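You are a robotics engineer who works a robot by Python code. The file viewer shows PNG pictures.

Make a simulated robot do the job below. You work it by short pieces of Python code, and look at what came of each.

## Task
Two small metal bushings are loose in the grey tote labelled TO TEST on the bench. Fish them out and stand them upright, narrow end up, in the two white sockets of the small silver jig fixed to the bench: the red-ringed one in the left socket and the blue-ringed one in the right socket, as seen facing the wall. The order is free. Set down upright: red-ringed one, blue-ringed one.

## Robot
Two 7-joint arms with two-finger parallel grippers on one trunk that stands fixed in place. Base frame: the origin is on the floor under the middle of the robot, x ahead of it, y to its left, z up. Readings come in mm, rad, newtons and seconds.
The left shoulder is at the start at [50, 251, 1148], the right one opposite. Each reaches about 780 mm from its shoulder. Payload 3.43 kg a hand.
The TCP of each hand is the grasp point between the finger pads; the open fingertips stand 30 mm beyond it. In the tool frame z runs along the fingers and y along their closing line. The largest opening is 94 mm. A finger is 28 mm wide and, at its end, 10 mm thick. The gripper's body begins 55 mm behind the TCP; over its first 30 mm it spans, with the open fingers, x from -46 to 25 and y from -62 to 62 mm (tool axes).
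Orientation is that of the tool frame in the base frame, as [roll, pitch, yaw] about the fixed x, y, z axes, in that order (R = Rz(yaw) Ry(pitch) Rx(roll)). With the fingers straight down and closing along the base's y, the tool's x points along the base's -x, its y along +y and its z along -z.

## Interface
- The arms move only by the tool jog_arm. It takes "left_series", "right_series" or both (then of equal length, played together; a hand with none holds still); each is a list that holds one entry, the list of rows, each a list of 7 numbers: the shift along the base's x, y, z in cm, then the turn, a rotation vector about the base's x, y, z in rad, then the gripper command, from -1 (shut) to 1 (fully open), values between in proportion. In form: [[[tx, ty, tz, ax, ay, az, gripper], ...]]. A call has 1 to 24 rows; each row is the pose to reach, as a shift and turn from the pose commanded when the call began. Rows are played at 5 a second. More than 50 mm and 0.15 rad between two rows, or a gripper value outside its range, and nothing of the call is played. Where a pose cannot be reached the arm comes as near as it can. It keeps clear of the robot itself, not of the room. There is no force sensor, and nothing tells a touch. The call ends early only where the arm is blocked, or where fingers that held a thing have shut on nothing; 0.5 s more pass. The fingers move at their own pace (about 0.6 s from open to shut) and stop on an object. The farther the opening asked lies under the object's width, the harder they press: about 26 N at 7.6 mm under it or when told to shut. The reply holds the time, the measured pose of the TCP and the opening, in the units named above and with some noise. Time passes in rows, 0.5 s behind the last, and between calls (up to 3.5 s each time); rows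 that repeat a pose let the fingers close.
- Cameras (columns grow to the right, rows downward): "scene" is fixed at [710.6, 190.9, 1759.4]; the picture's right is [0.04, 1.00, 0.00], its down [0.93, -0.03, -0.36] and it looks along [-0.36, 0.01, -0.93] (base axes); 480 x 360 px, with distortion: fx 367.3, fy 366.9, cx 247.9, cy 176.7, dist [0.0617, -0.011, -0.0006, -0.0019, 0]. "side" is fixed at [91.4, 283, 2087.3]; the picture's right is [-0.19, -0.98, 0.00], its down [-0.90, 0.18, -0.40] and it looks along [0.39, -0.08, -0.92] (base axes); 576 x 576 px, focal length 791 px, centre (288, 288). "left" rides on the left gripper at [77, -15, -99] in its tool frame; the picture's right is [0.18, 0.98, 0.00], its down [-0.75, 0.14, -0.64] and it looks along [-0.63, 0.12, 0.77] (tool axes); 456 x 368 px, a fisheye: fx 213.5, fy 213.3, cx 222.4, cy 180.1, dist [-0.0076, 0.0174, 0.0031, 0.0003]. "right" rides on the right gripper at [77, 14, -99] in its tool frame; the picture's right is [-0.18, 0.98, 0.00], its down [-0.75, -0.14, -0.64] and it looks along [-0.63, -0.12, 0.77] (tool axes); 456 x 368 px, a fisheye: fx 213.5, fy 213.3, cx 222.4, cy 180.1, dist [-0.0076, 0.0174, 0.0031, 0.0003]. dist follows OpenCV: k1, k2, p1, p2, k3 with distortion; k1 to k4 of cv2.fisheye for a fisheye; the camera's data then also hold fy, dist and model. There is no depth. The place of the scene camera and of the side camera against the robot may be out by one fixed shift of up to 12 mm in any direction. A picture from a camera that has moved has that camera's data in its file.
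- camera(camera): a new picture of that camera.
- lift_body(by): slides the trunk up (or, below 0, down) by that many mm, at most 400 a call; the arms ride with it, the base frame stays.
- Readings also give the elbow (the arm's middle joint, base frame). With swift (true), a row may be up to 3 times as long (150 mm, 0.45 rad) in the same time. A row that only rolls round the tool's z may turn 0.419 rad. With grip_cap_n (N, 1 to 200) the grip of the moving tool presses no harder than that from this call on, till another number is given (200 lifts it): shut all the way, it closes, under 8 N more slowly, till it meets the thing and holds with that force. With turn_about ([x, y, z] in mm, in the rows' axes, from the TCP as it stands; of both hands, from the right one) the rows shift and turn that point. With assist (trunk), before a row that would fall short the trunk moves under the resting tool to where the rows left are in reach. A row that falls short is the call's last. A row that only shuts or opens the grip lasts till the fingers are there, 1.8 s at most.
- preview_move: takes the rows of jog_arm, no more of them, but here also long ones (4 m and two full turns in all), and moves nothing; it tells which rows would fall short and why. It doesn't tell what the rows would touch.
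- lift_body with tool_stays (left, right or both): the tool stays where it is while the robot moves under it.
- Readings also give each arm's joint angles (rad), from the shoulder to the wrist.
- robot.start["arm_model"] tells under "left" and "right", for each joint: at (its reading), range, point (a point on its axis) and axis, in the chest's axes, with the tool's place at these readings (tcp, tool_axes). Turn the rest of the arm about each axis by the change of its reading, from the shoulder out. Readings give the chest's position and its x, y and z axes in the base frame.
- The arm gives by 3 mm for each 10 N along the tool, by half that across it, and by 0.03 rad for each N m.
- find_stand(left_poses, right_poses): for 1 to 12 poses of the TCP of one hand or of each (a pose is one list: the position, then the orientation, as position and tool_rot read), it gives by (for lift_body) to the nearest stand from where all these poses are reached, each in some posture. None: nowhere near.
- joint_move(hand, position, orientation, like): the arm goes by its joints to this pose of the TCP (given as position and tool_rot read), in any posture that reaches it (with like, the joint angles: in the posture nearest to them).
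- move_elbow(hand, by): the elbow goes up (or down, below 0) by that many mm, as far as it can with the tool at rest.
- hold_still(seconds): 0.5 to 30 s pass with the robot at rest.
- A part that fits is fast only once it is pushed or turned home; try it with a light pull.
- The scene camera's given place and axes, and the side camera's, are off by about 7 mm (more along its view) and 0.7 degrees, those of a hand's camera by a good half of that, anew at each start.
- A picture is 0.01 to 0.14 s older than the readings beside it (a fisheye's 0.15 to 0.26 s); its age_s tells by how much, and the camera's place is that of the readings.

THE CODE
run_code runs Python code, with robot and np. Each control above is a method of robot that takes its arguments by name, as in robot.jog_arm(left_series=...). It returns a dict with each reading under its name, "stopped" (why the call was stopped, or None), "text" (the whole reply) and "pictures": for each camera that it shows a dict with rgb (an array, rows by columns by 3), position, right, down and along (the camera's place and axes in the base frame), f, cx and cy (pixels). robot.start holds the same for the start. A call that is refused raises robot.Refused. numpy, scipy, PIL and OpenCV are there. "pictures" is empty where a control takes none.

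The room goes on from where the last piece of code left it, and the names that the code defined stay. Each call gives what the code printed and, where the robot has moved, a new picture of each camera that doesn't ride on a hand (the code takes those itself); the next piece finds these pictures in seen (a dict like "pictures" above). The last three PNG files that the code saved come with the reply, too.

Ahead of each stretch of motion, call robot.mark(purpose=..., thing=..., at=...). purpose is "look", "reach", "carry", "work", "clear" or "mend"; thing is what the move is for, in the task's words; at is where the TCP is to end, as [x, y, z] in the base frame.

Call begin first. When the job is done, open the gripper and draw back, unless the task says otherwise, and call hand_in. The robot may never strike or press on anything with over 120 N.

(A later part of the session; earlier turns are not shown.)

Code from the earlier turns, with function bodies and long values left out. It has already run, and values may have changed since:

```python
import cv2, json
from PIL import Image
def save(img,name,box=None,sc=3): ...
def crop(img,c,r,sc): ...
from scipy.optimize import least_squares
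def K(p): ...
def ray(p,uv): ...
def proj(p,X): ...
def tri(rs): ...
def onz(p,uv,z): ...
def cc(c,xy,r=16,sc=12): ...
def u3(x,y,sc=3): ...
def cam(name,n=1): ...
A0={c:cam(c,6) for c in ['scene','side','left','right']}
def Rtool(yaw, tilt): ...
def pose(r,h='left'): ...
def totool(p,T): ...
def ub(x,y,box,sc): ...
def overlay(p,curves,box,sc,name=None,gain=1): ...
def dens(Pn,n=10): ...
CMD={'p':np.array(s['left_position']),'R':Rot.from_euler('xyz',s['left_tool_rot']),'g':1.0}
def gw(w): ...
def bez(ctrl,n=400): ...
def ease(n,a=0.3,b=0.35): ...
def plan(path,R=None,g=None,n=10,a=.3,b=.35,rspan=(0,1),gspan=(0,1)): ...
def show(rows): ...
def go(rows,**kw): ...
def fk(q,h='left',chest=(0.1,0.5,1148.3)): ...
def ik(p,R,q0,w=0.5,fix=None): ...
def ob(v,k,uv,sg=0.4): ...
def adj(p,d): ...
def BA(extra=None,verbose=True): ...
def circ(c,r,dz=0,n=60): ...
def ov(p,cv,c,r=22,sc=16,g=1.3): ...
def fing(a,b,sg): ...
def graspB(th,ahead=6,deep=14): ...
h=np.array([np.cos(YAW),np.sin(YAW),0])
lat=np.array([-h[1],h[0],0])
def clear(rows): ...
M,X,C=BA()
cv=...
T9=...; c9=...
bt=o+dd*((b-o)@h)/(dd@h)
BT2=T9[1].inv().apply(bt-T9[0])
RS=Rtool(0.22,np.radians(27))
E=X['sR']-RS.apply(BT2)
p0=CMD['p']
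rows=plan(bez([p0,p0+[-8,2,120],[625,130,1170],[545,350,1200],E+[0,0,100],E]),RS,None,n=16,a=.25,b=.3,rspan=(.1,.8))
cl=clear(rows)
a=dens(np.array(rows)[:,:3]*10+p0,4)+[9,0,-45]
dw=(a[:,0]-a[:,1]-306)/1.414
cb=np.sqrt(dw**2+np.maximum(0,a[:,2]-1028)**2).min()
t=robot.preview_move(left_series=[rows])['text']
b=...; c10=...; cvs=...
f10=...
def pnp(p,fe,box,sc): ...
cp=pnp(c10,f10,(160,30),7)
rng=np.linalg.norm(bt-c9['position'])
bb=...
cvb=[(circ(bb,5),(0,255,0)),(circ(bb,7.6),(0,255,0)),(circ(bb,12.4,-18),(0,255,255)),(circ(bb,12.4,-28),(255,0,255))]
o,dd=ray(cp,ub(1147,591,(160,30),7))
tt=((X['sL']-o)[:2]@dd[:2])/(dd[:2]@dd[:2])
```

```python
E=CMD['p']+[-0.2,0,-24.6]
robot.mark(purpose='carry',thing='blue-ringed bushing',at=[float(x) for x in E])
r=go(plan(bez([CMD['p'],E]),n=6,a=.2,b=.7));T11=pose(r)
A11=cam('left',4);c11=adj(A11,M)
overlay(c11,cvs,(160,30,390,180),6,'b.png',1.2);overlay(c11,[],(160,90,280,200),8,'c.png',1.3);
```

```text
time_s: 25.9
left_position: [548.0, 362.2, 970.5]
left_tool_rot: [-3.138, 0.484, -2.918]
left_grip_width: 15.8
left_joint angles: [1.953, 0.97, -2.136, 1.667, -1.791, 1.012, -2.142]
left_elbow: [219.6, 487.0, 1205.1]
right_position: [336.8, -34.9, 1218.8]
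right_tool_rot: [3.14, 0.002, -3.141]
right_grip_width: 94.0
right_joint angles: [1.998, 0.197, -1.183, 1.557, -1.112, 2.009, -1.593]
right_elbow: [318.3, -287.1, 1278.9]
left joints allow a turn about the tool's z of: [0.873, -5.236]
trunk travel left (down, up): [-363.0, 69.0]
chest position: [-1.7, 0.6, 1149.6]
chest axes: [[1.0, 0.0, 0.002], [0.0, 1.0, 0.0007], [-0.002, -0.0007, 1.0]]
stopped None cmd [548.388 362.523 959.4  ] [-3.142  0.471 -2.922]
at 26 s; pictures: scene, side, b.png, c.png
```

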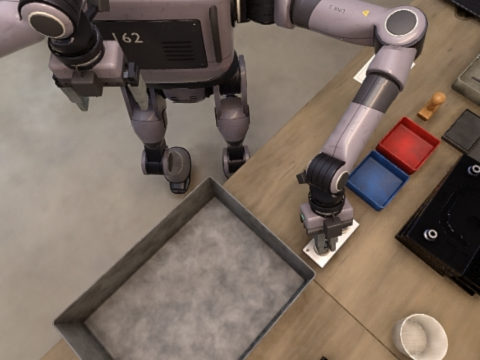

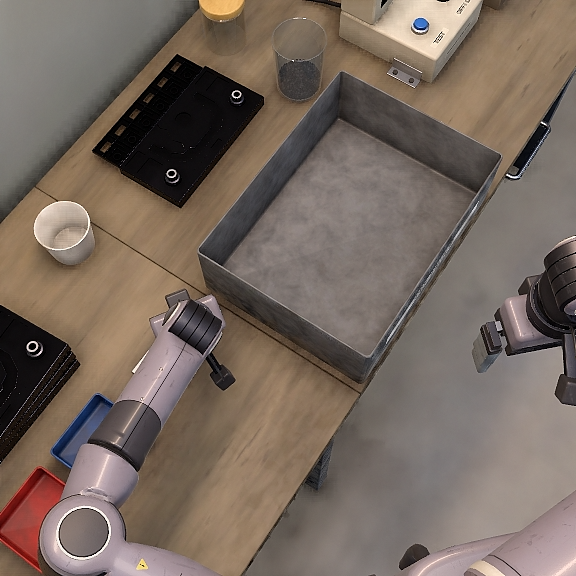

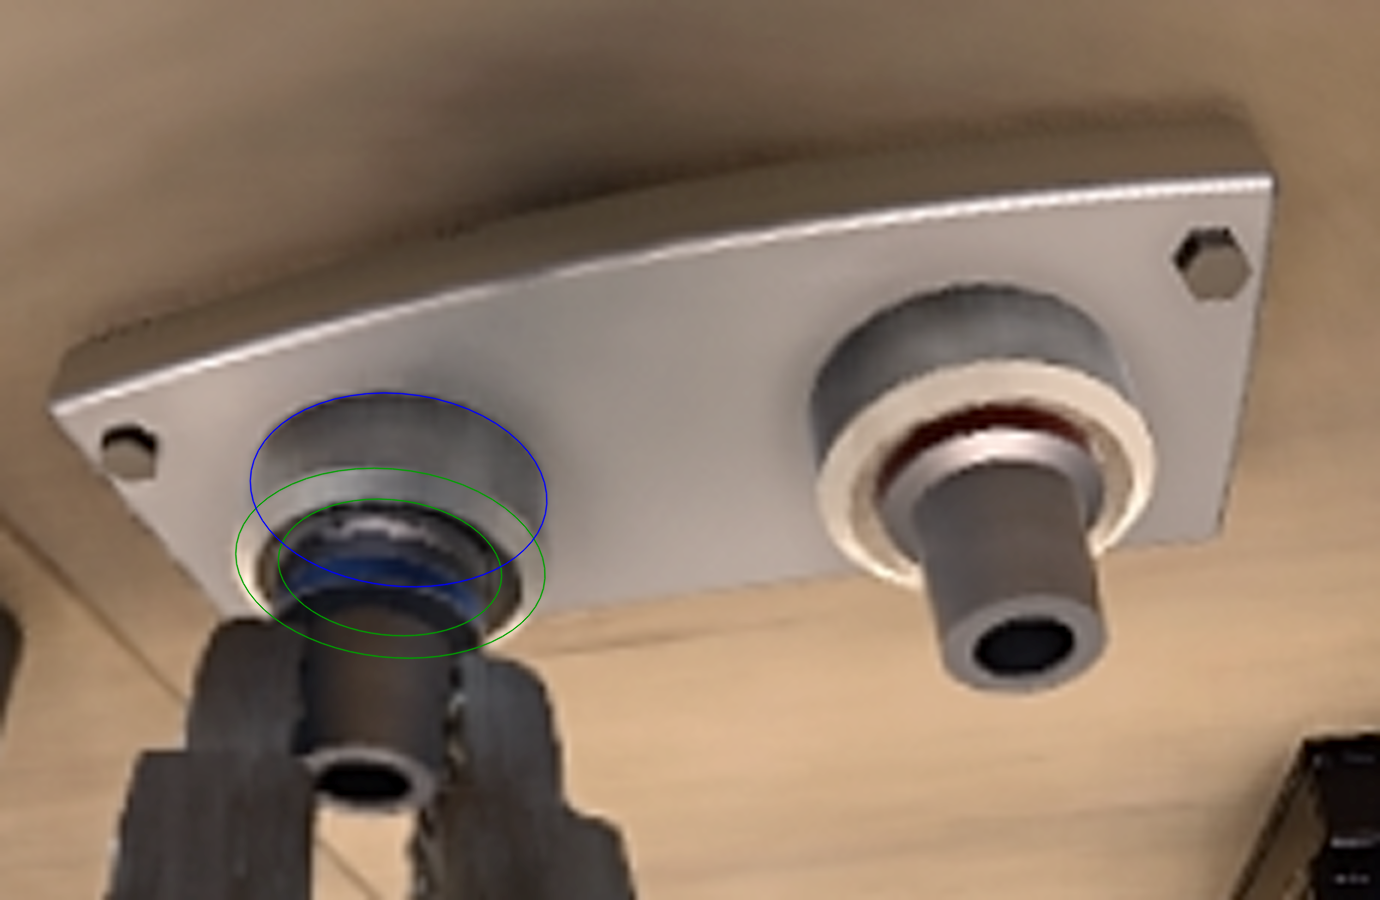

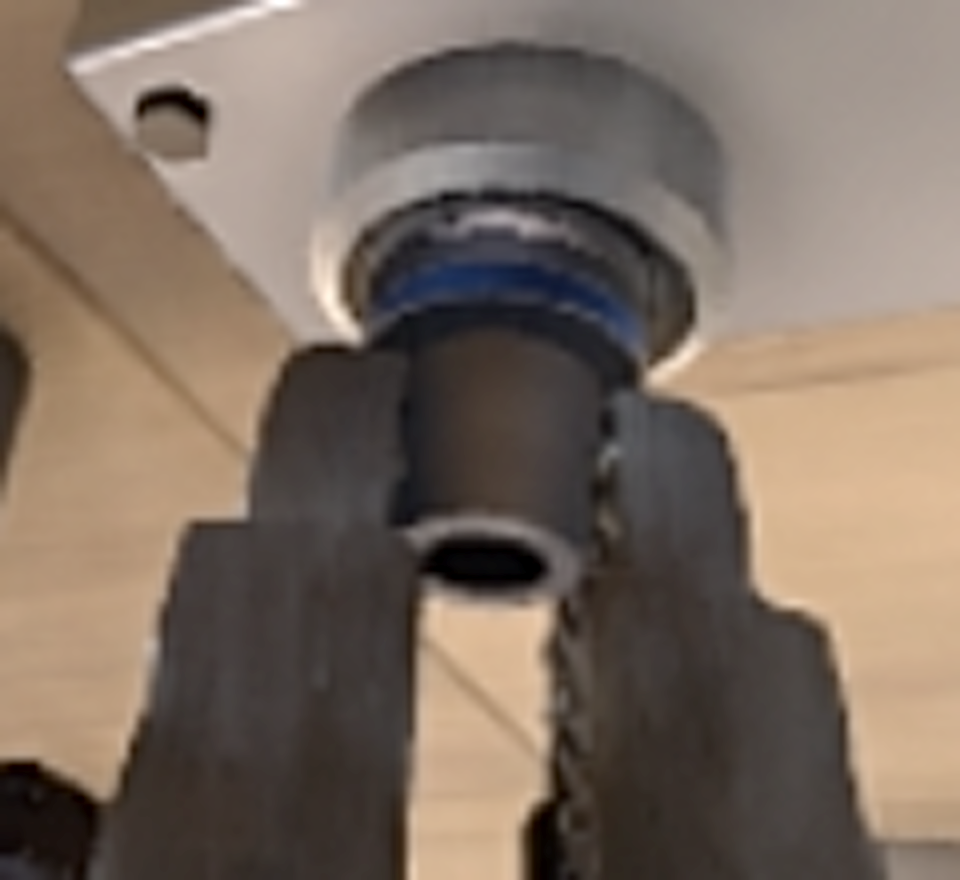

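```python
f11={'jig1':(50,410),'jig3':(1225,538),'jig4':(1279,177),'scr1':(128,461),'scr2':(1218,274),'sR':(391,562),'sL':(986,474)}
cp2=pnp(c11,f11,(160,30),6);print(cp2['position']-c11['position'])
for cc_ in(c11,cp2):
    o,dd=ray(cc_,ub(481,564,(160,90),8));bb=o+dd*rng;print(bb,X['sR']-bb)
cvb=[(circ(bb,5),(0,255,0)),(circ(bb,7.6),(0,255,0)),(circ(bb,12.4,-18),(0,255,255)),(circ(bb,12.4,-28),(255,0,255))]
Image.fromarray(np.hstack([ov(cp2,cvb+cvs,bb-[0,0,22],42,9,1.6),ov(cp2,[],bb-[0,0,22],42,9,1.6)])).save('b.png')
o,dd=ray(cp2,ub(1023,646,(160,30),6));tt=((X['sL']-o)[:2]@dd[:2])/(dd[:2]@dd[:2]);rt=o+tt*dd;print('red top',rt,X['sL'])
cvr=[(circ(rt,5),(0,255,0)),(circ(rt,8.4),(0,255,0)),(circ(rt,12.4,-18),(0,255,255)),(circ(X['sL'],18.7),(0,160,0))]
Image.fromarray(ov(cp2,cvr,rt-[0,0,18],42,9,1.2)).save('c.png')
S=dict(C['scene']);S['rgb']=cam('scene',4)['rgb']
Image.fromarray(np.hstack([ov(S,cvb+cvs,bb,24,14,1.2),ov(S,[],bb,24,14,1.2)])).save('a.png')
```

```text
[-0.4    0.136  0.896 -0.618 -0.69   0.103] [-0.627 -0.27  -1.089  0.099  0.12  -0.323  0.738 -1.057 -0.501 -1.348  0.377  0.956  0.697  1.965]
[ 0.971 -0.06  -0.185]
[557.265 364.022 953.293] [  0.242   0.666 -29.551]
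[558.306 363.895 953.193] [ -0.798   0.793 -29.451]
red top [508.493 414.543 945.076] [508.356 414.647 923.746]
at 26 s; pictures: b.png, c.png, a.png
```

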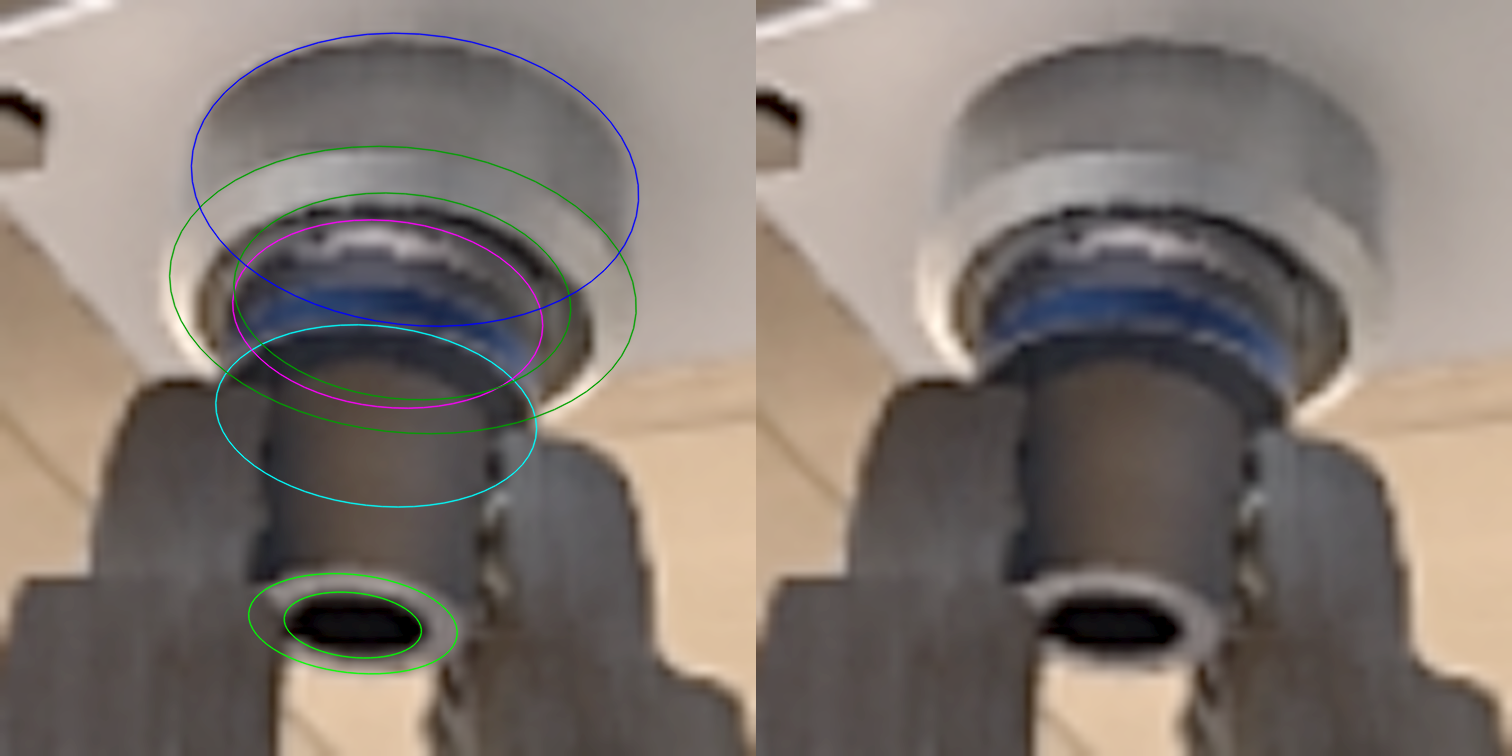

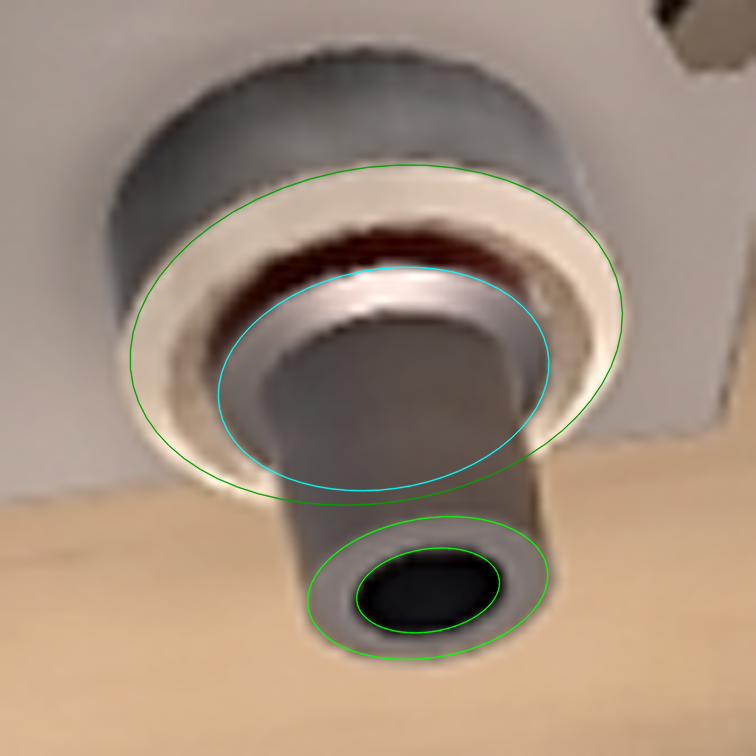

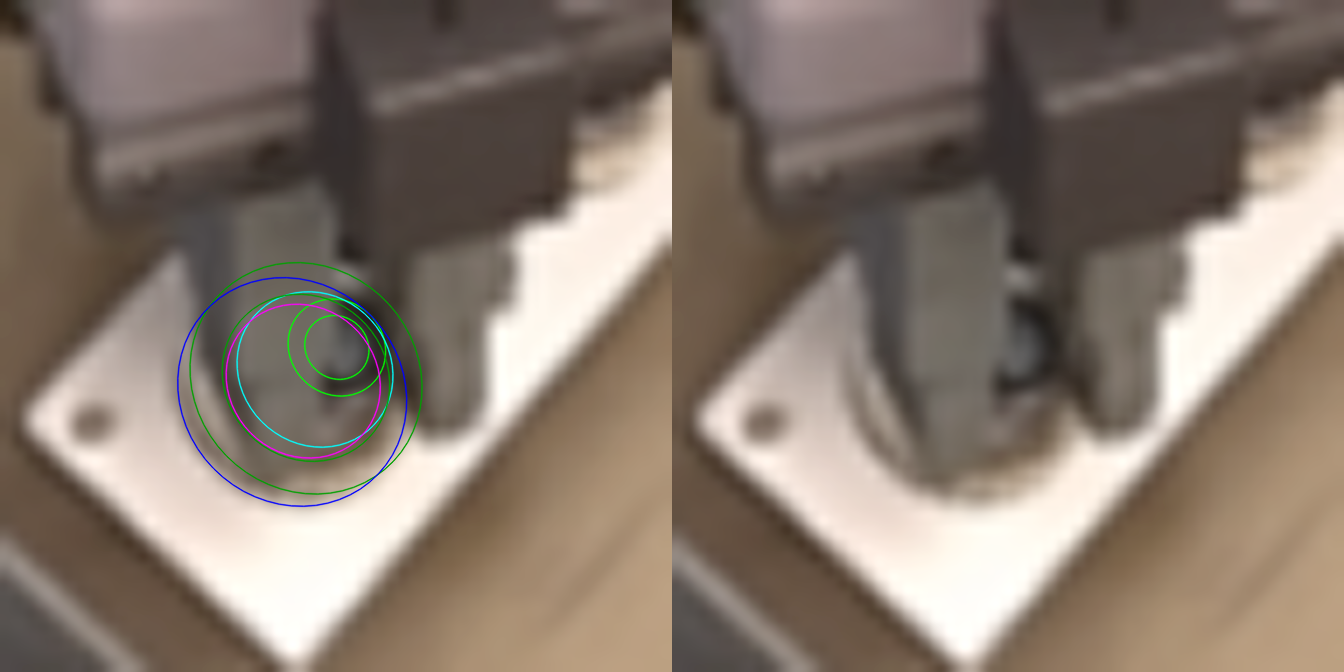

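```python
E=CMD['p']+[-0.9,1.2,8.6]
robot.mark(purpose='mend',thing='blue-ringed bushing',at=[float(x) for x in E])
r=go([[0,0,.4,0,0,0,-1],[-.04,.05,.78,0,0,0,-1],[-.09,.12,.86,0,0,0,-1]]);T12=pose(r)
A12=cam('left',4);c12=adj(A12,M)
def track(pa,pb,fe,box,sc,w=17):
    ga,gb=[cv2.cvtColor(p['rgb'],cv2.COLOR_RGB2GRAY) for p in(pa,pb)]
    u=np.array([ub(*v,box,sc) for v in fe.values()],np.float32).reshape(-1,1,2)
    v,st,_=cv2.calcOpticalFlowPyrLK(ga,gb,u,None,winSize=(w,w),maxLevel=2)
    return {k:tuple((q[0]-box+.5)*sc-.5) for k,q in zip(fe,v)}
fb={k:f11[k] for k in['jig1','jig3','jig4','scr1','scr2']}
def where(A,c):
    ft=track(A11,A,{**fb,'top':(360.7,783)},np.array((160,30)),6);top=ft.pop('top');print(top)
    cq=pnp(c,ft,(160,30),6);o,dd=ray(cq,ub(*top,(160,30),6));bb=o+dd*rng;print('top',bb,'to socket',X['sR']-bb);return cq
where(A11,c11);cq=where(A12,c12)
overlay(cq,cvs,(160,30,390,180),6,'b.png',1.2);overlay(c12,[],(160,90,280,200),8,'c.png',1.3);
```

```text
time_s: 26.6
left_position: [548.1, 362.6, 970.4]
left_tool_rot: [-3.136, 0.477, -2.919]
left_grip_width: 15.8
left_joint angles: [1.957, 0.974, -2.133, 1.667, -1.78, 1.018, -2.152]
left_elbow: [220.8, 487.9, 1207.3]
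right_position: [339.5, -34.9, 1219.0]
right_tool_rot: [3.141, 0.001, -3.141]
right_grip_width: 94.0
right_joint angles: [2.0, 0.197, -1.183, 1.555, -1.112, 2.009, -1.593]
right_elbow: [318.3, -287.1, 1278.9]
left joints allow a turn about the tool's z of: [0.873, -5.236]
trunk travel left (down, up): [-363.0, 69.0]
chest position: [-0.1, -0.7, 1148.6]
chest axes: [[1.0, -0.0001, 0.0001], [0.0001, 1.0, 0.0003], [-0.0001, -0.0003, 1.0]]
stopped None cmd [547.488 363.723 968.   ] [-3.142  0.471 -2.922]
(np.float64(360.6999816894531), np.float64(782.9999694824219))
[-0.499 -0.297  1.038 -0.031 -0.856  0.52 ] [-0.578  0.336 -0.831  0.641  0.502  0.261  0.816 -0.441 -0.146 -0.747]
top [558.299 363.725 952.69 ] to socket [ -0.792   0.963 -28.948]
(np.float64(360.9278564453125), np.float64(784.1013488769531))
[-0.373 -2.464  1.184  1.225 -0.361 -2.083] [-0.701  0.529 -0.208 -1.538  0.435  0.85   0.593 -0.116 -0.219 -0.152]
top [558.307 364.122 952.323] to socket [ -0.799   0.566 -28.581]
at 27 s; pictures: scene, side, b.png, c.png
```

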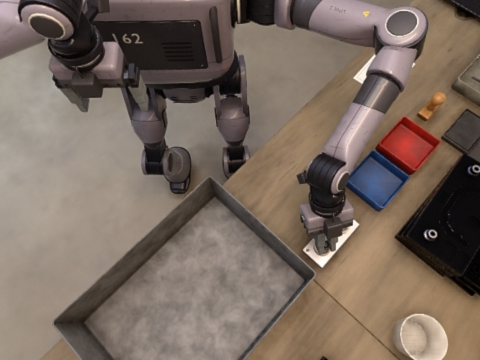

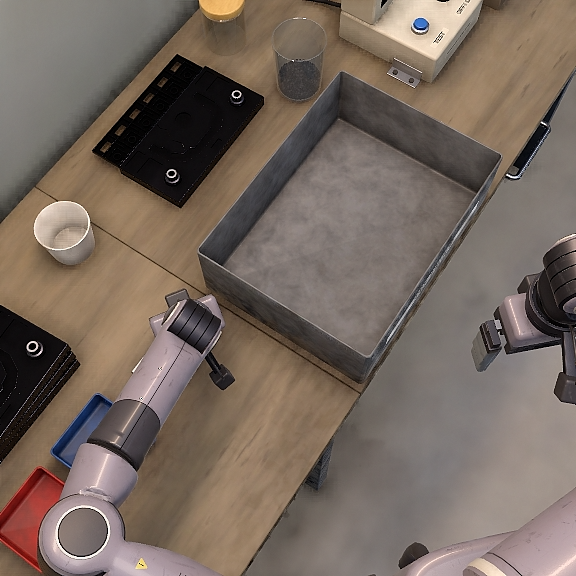

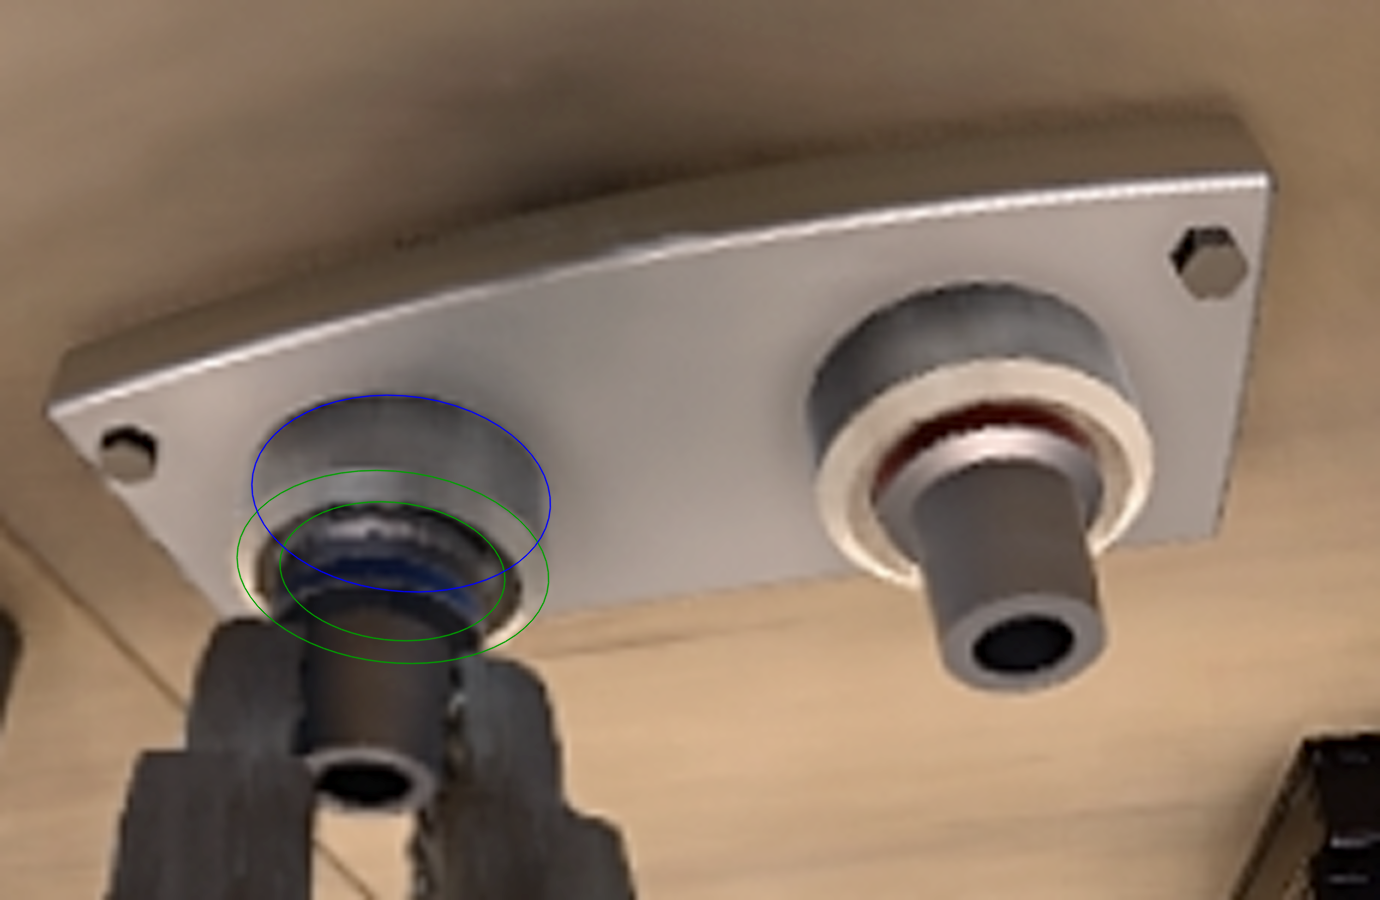

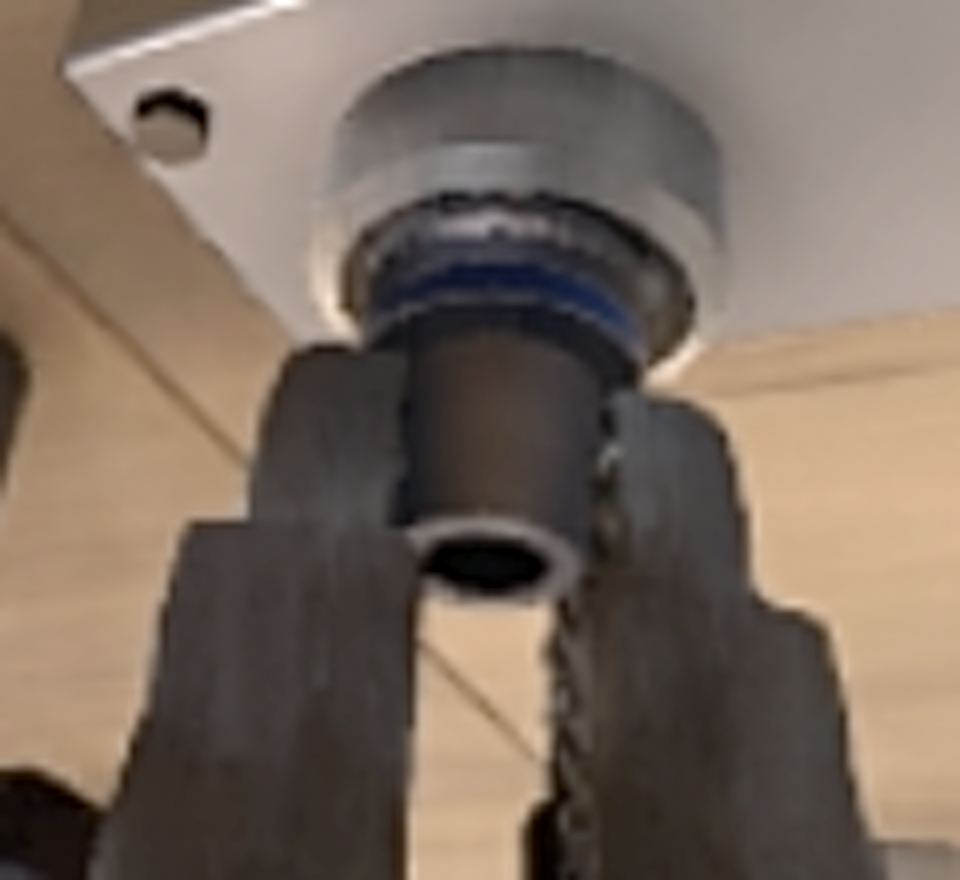

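```python
E=CMD['p']+[-1.4,-.4,-2.5]
robot.mark(purpose='mend',thing='blue-ringed bushing',at=[float(x) for x in E])
r=go([[-.11,-.03,0,0,0,0,-1],[-.14,-.04,-.1,0,0,0,-1],[-.14,-.04,-.25,0,0,0,-1]]);T13=pose(r)
A13=cam('left',4);c13=adj(A13,M)
cq=where(A13,c13)
overlay(c13,[],(160,90,280,200),8,'c.png',1.3);
```

```text
time_s: 27.5
left_position: [547.1, 363.3, 965.4]
left_tool_rot: [-3.14, 0.474, -2.919]
left_grip_width: 15.8
left_joint angles: [1.95, 0.977, -2.135, 1.672, -1.789, 1.014, -2.145]
left_elbow: [219.7, 488.6, 1205.7]
right_position: [339.8, -34.5, 1219.1]
right_tool_rot: [3.141, 0.001, -3.141]
right_grip_width: 94.0
right_joint angles: [2.0, 0.197, -1.183, 1.555, -1.112, 2.009, -1.593]
right_elbow: [318.3, -287.1, 1278.9]
left joints allow a turn about the tool's z of: [0.873, -5.236]
trunk travel left (down, up): [-363.0, 69.0]
chest position: [0.2, -0.5, 1148.8]
chest axes: [[1.0, 0.0, -0.0003], [0.0, 1.0, 0.0001], [0.0003, -0.0001, 1.0]]
stopped None cmd [546.088 363.323 965.5  ] [-3.142  0.471 -2.922]
(np.float64(360.9978942871094), np.float64(784.0861511230469))
[-0.57  -1.418  0.694  0.435 -0.853 -0.006] [-0.538  0.33  -0.86   0.223  0.595  0.304  0.718 -0.344 -0.155 -0.623]
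top [557.129 364.85  949.911] to socket [  0.378  -0.162 -26.169]
at 28 s; pictures: scene, side, c.png
```

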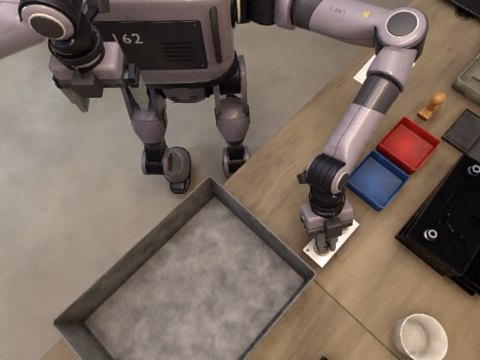

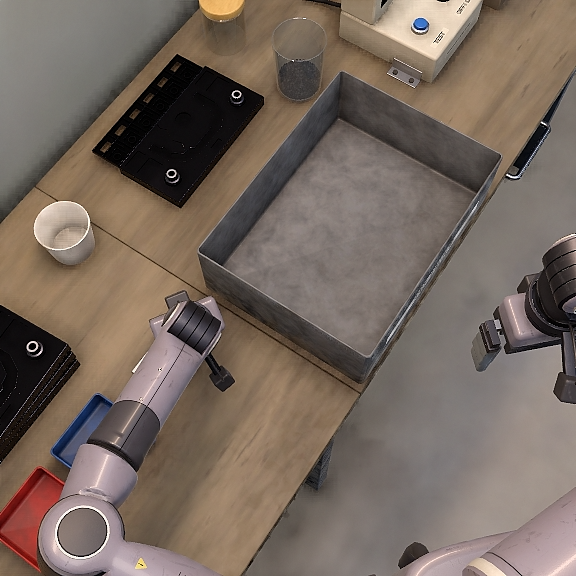

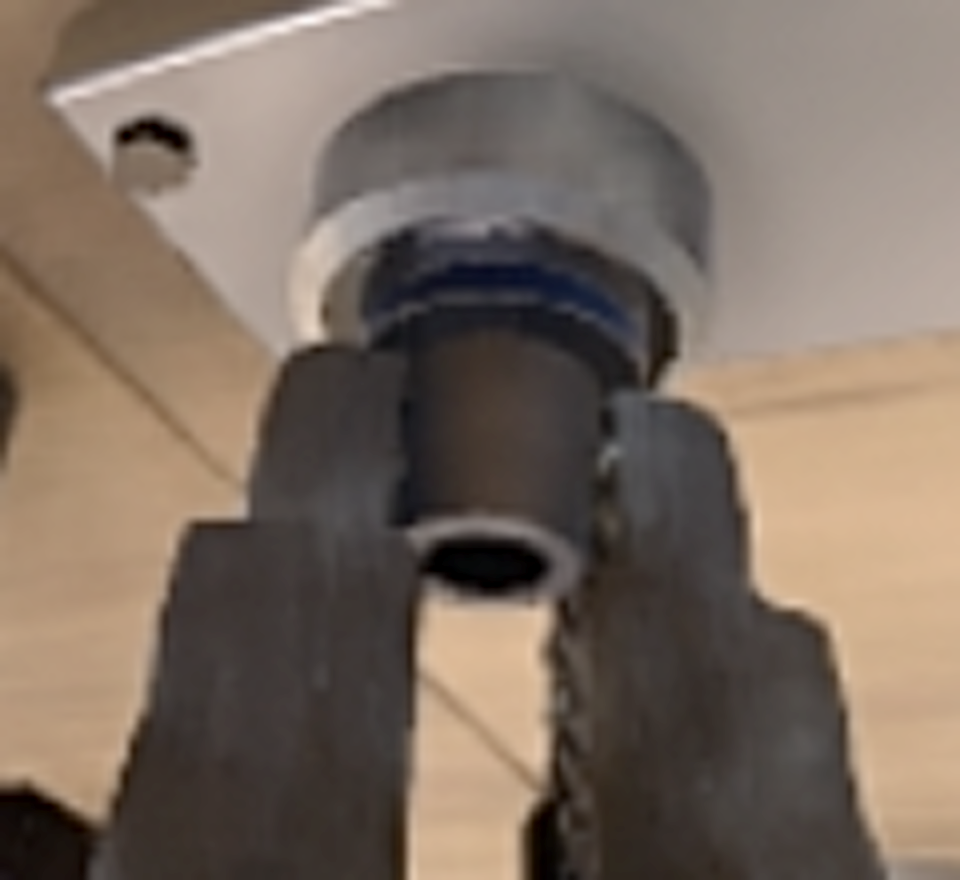

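```python
E=CMD['p']+[.2,-.1,-5.2]
robot.mark(purpose='carry',thing='blue-ringed bushing',at=[float(x) for x in E])
r=go([[.01,-.01,-.2,0,0,0,-1],[.02,-.01,-.4,0,0,0,-1],[.02,-.01,-.52,0,0,0,-1]]);T14=pose(r)
A14=cam('left',4);c14=adj(A14,M)
cq=where(A14,c14)
overlay(c14,[],(160,50,390,190),6,'c.png',1.3);
```

```text
time_s: 28.3
left_position: [546.7, 362.0, 962.3]
left_tool_rot: [-3.138, 0.477, -2.92]
left_grip_width: 15.8
left_joint angles: [1.943, 0.976, -2.136, 1.67, -1.796, 1.007, -2.14]
left_elbow: [222.2, 486.7, 1206.6]
right_position: [339.5, -34.7, 1219.1]
right_tool_rot: [3.141, 0.001, -3.141]
right_grip_width: 94.0
right_joint angles: [2.0, 0.197, -1.183, 1.555, -1.112, 2.009, -1.593]
right_elbow: [318.3, -287.1, 1278.9]
left joints allow a turn about the tool's z of: [0.873, -5.236]
trunk travel left (down, up): [-363.0, 69.0]
chest position: [-0.1, -0.7, 1148.9]
chest axes: [[1.0, 0.0, 0.0001], [0.0, 1.0, 0.0002], [-0.0001, -0.0002, 1.0]]
stopped None cmd [546.288 363.223 960.3  ] [-3.142  0.471 -2.922]
(np.float64(361.2515869140625), np.float64(784.2825317382812))
[-0.539 -1.093  2.101  0.36  -1.031  0.075] [-0.571  0.334 -0.903  0.129  0.605  0.362  0.809 -0.373 -0.221 -0.54 ]
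top [556.949 364.635 945.313] to socket [  0.559   0.053 -21.572]
at 28 s; pictures: scene, side, c.png
```

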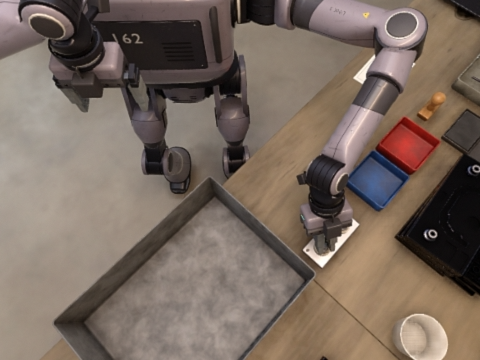

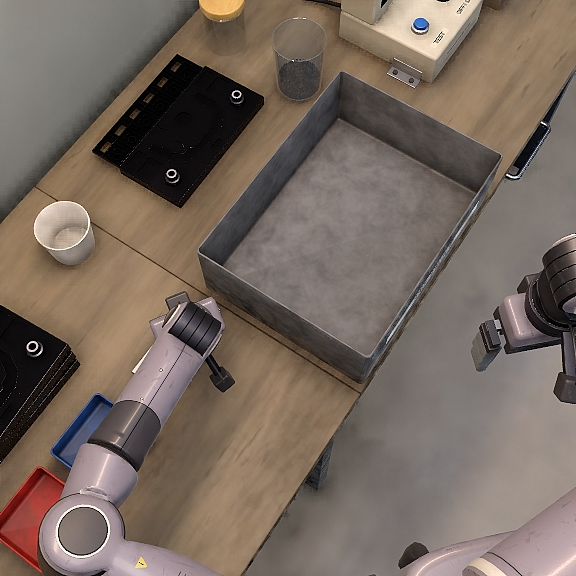

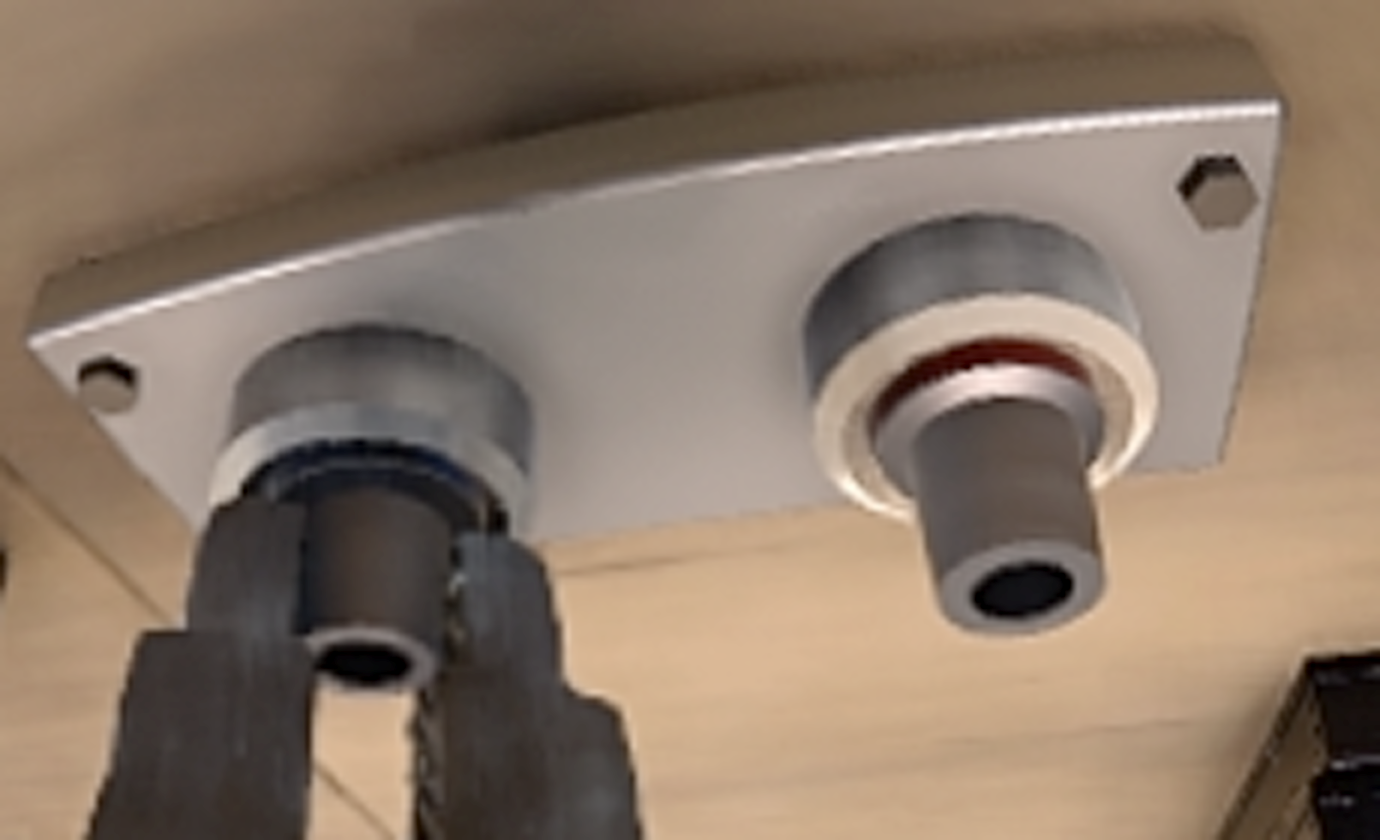

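```python
p0=CMD['p'];E=np.array([440.,335.,1110.])
g0=CMD['g'];CMD['g']=gw(36)
rows=[[0,0,0,0,0,0,gw(36)]]+plan(bez([p0,p0+[-12,-3,80],E]),None,1.0,n=8,gspan=(.25,.9))
CMD['g']=g0
cl=clear(rows);t=robot.preview_move(left_series=[rows])['text'];print(cl,t)
if t.startswith('every row'):
    robot.mark(purpose='clear',thing='blue-ringed bushing',at=[float(x) for x in E])
    r=go(rows)
    F={c:cam(c,4) for c in['left','scene','side']};cf=adj(F['left'],M)
    mid=(X['sL']+X['sR'])/2
    Image.fromarray(np.hstack([ov(cf,[],mid,60,6,1.1),crop(F['scene']['rgb'],(331,238),40,9)])).save('a.png')
    Image.fromarray(np.hstack([A0['scene']['rgb'],F['scene']['rgb'],np.clip(3*cv2.absdiff(A0['scene']['rgb'],F['scene']['rgb']).astype(int),0,255).astype(np.uint8)])).save('b.png')
    save(F['left']['rgb'],'c.png',sc=2)
```

```text
26.000593923764974 every row is in reach
time_s: 30.9
left_position: [439.4, 334.8, 1111.5]
left_tool_rot: [-3.14, 0.471, -2.922]
left_grip_width: 94.2
left_joint angles: [2.374, 1.161, -2.033, 2.047, -1.583, 1.452, -2.084]
left_elbow: [150.9, 519.2, 1239.8]
right_position: [339.5, -34.6, 1219.0]
right_tool_rot: [3.141, 0.001, -3.141]
right_grip_width: 94.0
right_joint angles: [2.002, 0.195, -1.182, 1.552, -1.11, 2.012, -1.595]
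right_elbow: [313.9, -290.7, 1276.7]
left joints allow a turn about the tool's z of: [0.873, -5.061]
trunk travel left (down, up): [-363.0, 69.0]
chest position: [-0.2, 0.7, 1147.0]
chest axes: [[1.0, 0.0, 0.0], [0.0, 1.0, 0.0], [0.0, 0.0, 1.0]]
stopped None cmd [ 440.  335. 1110.] [-3.142  0.471 -2.922]
at 31 s; pictures: scene, side, a.png, b.png, c.png
```

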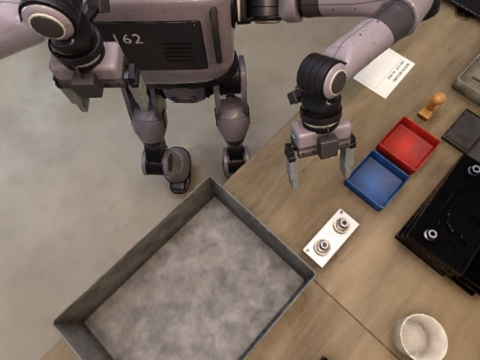

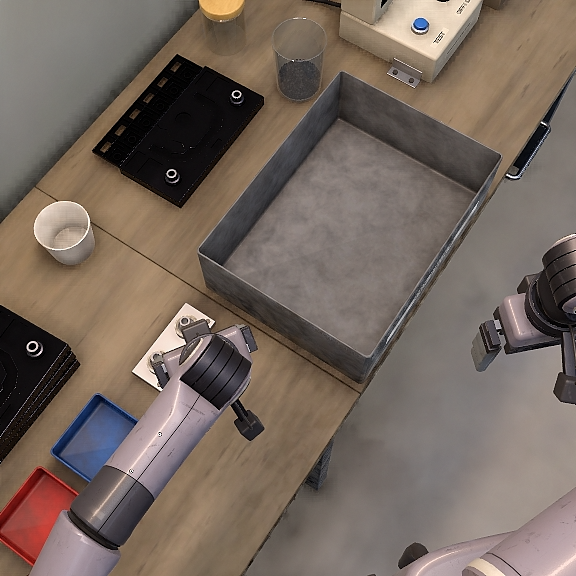

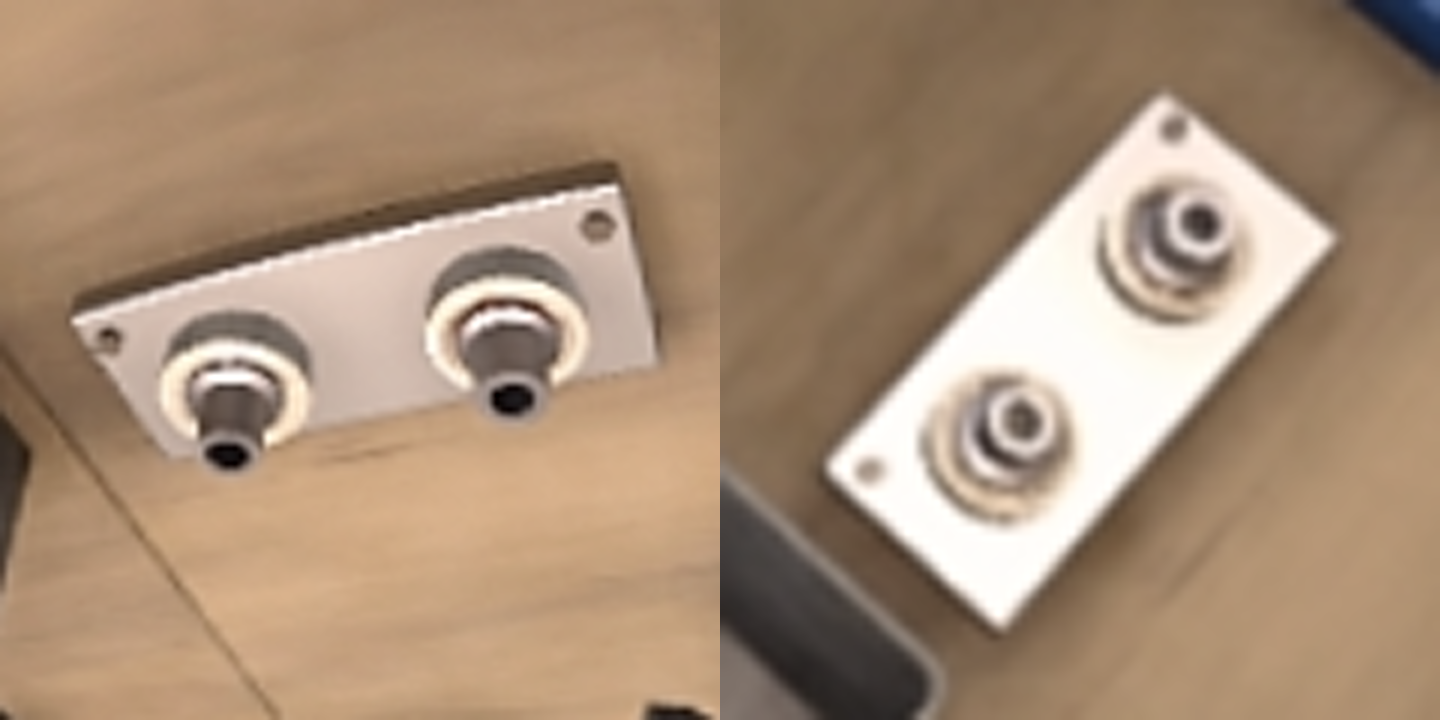

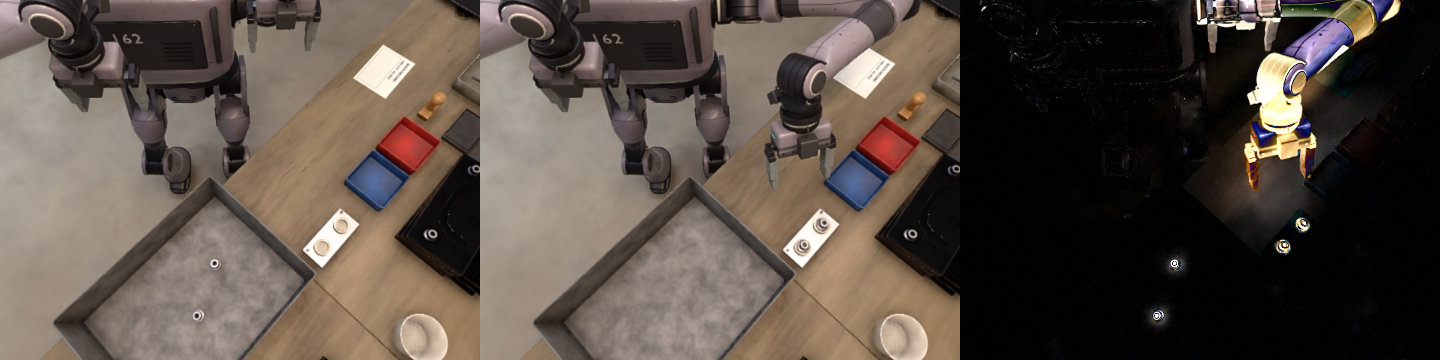

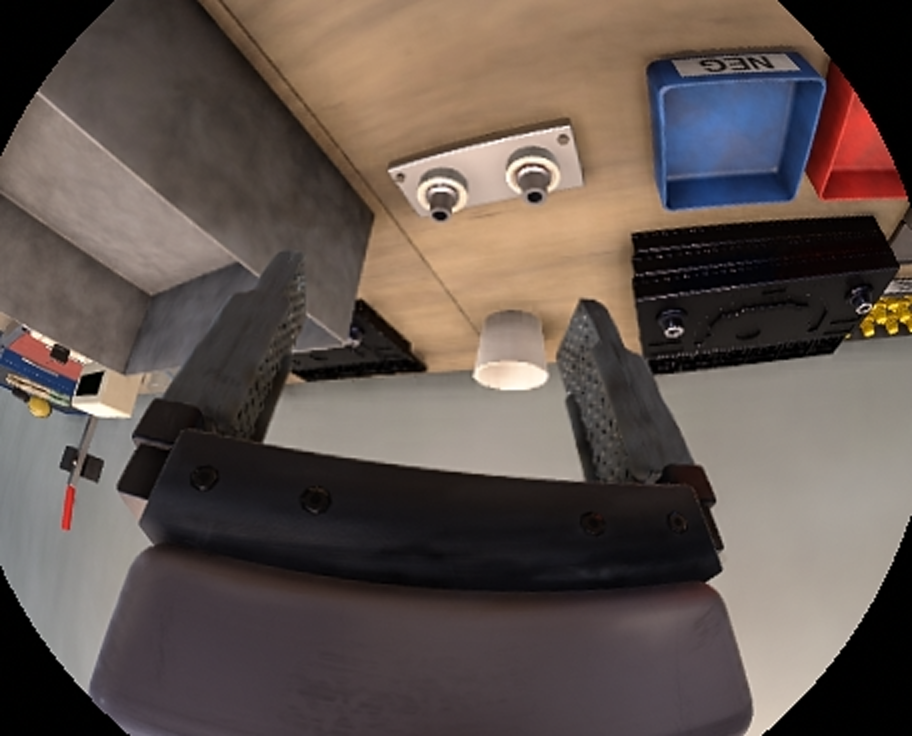

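Request:
hand_in()

```text
Handed in.
```

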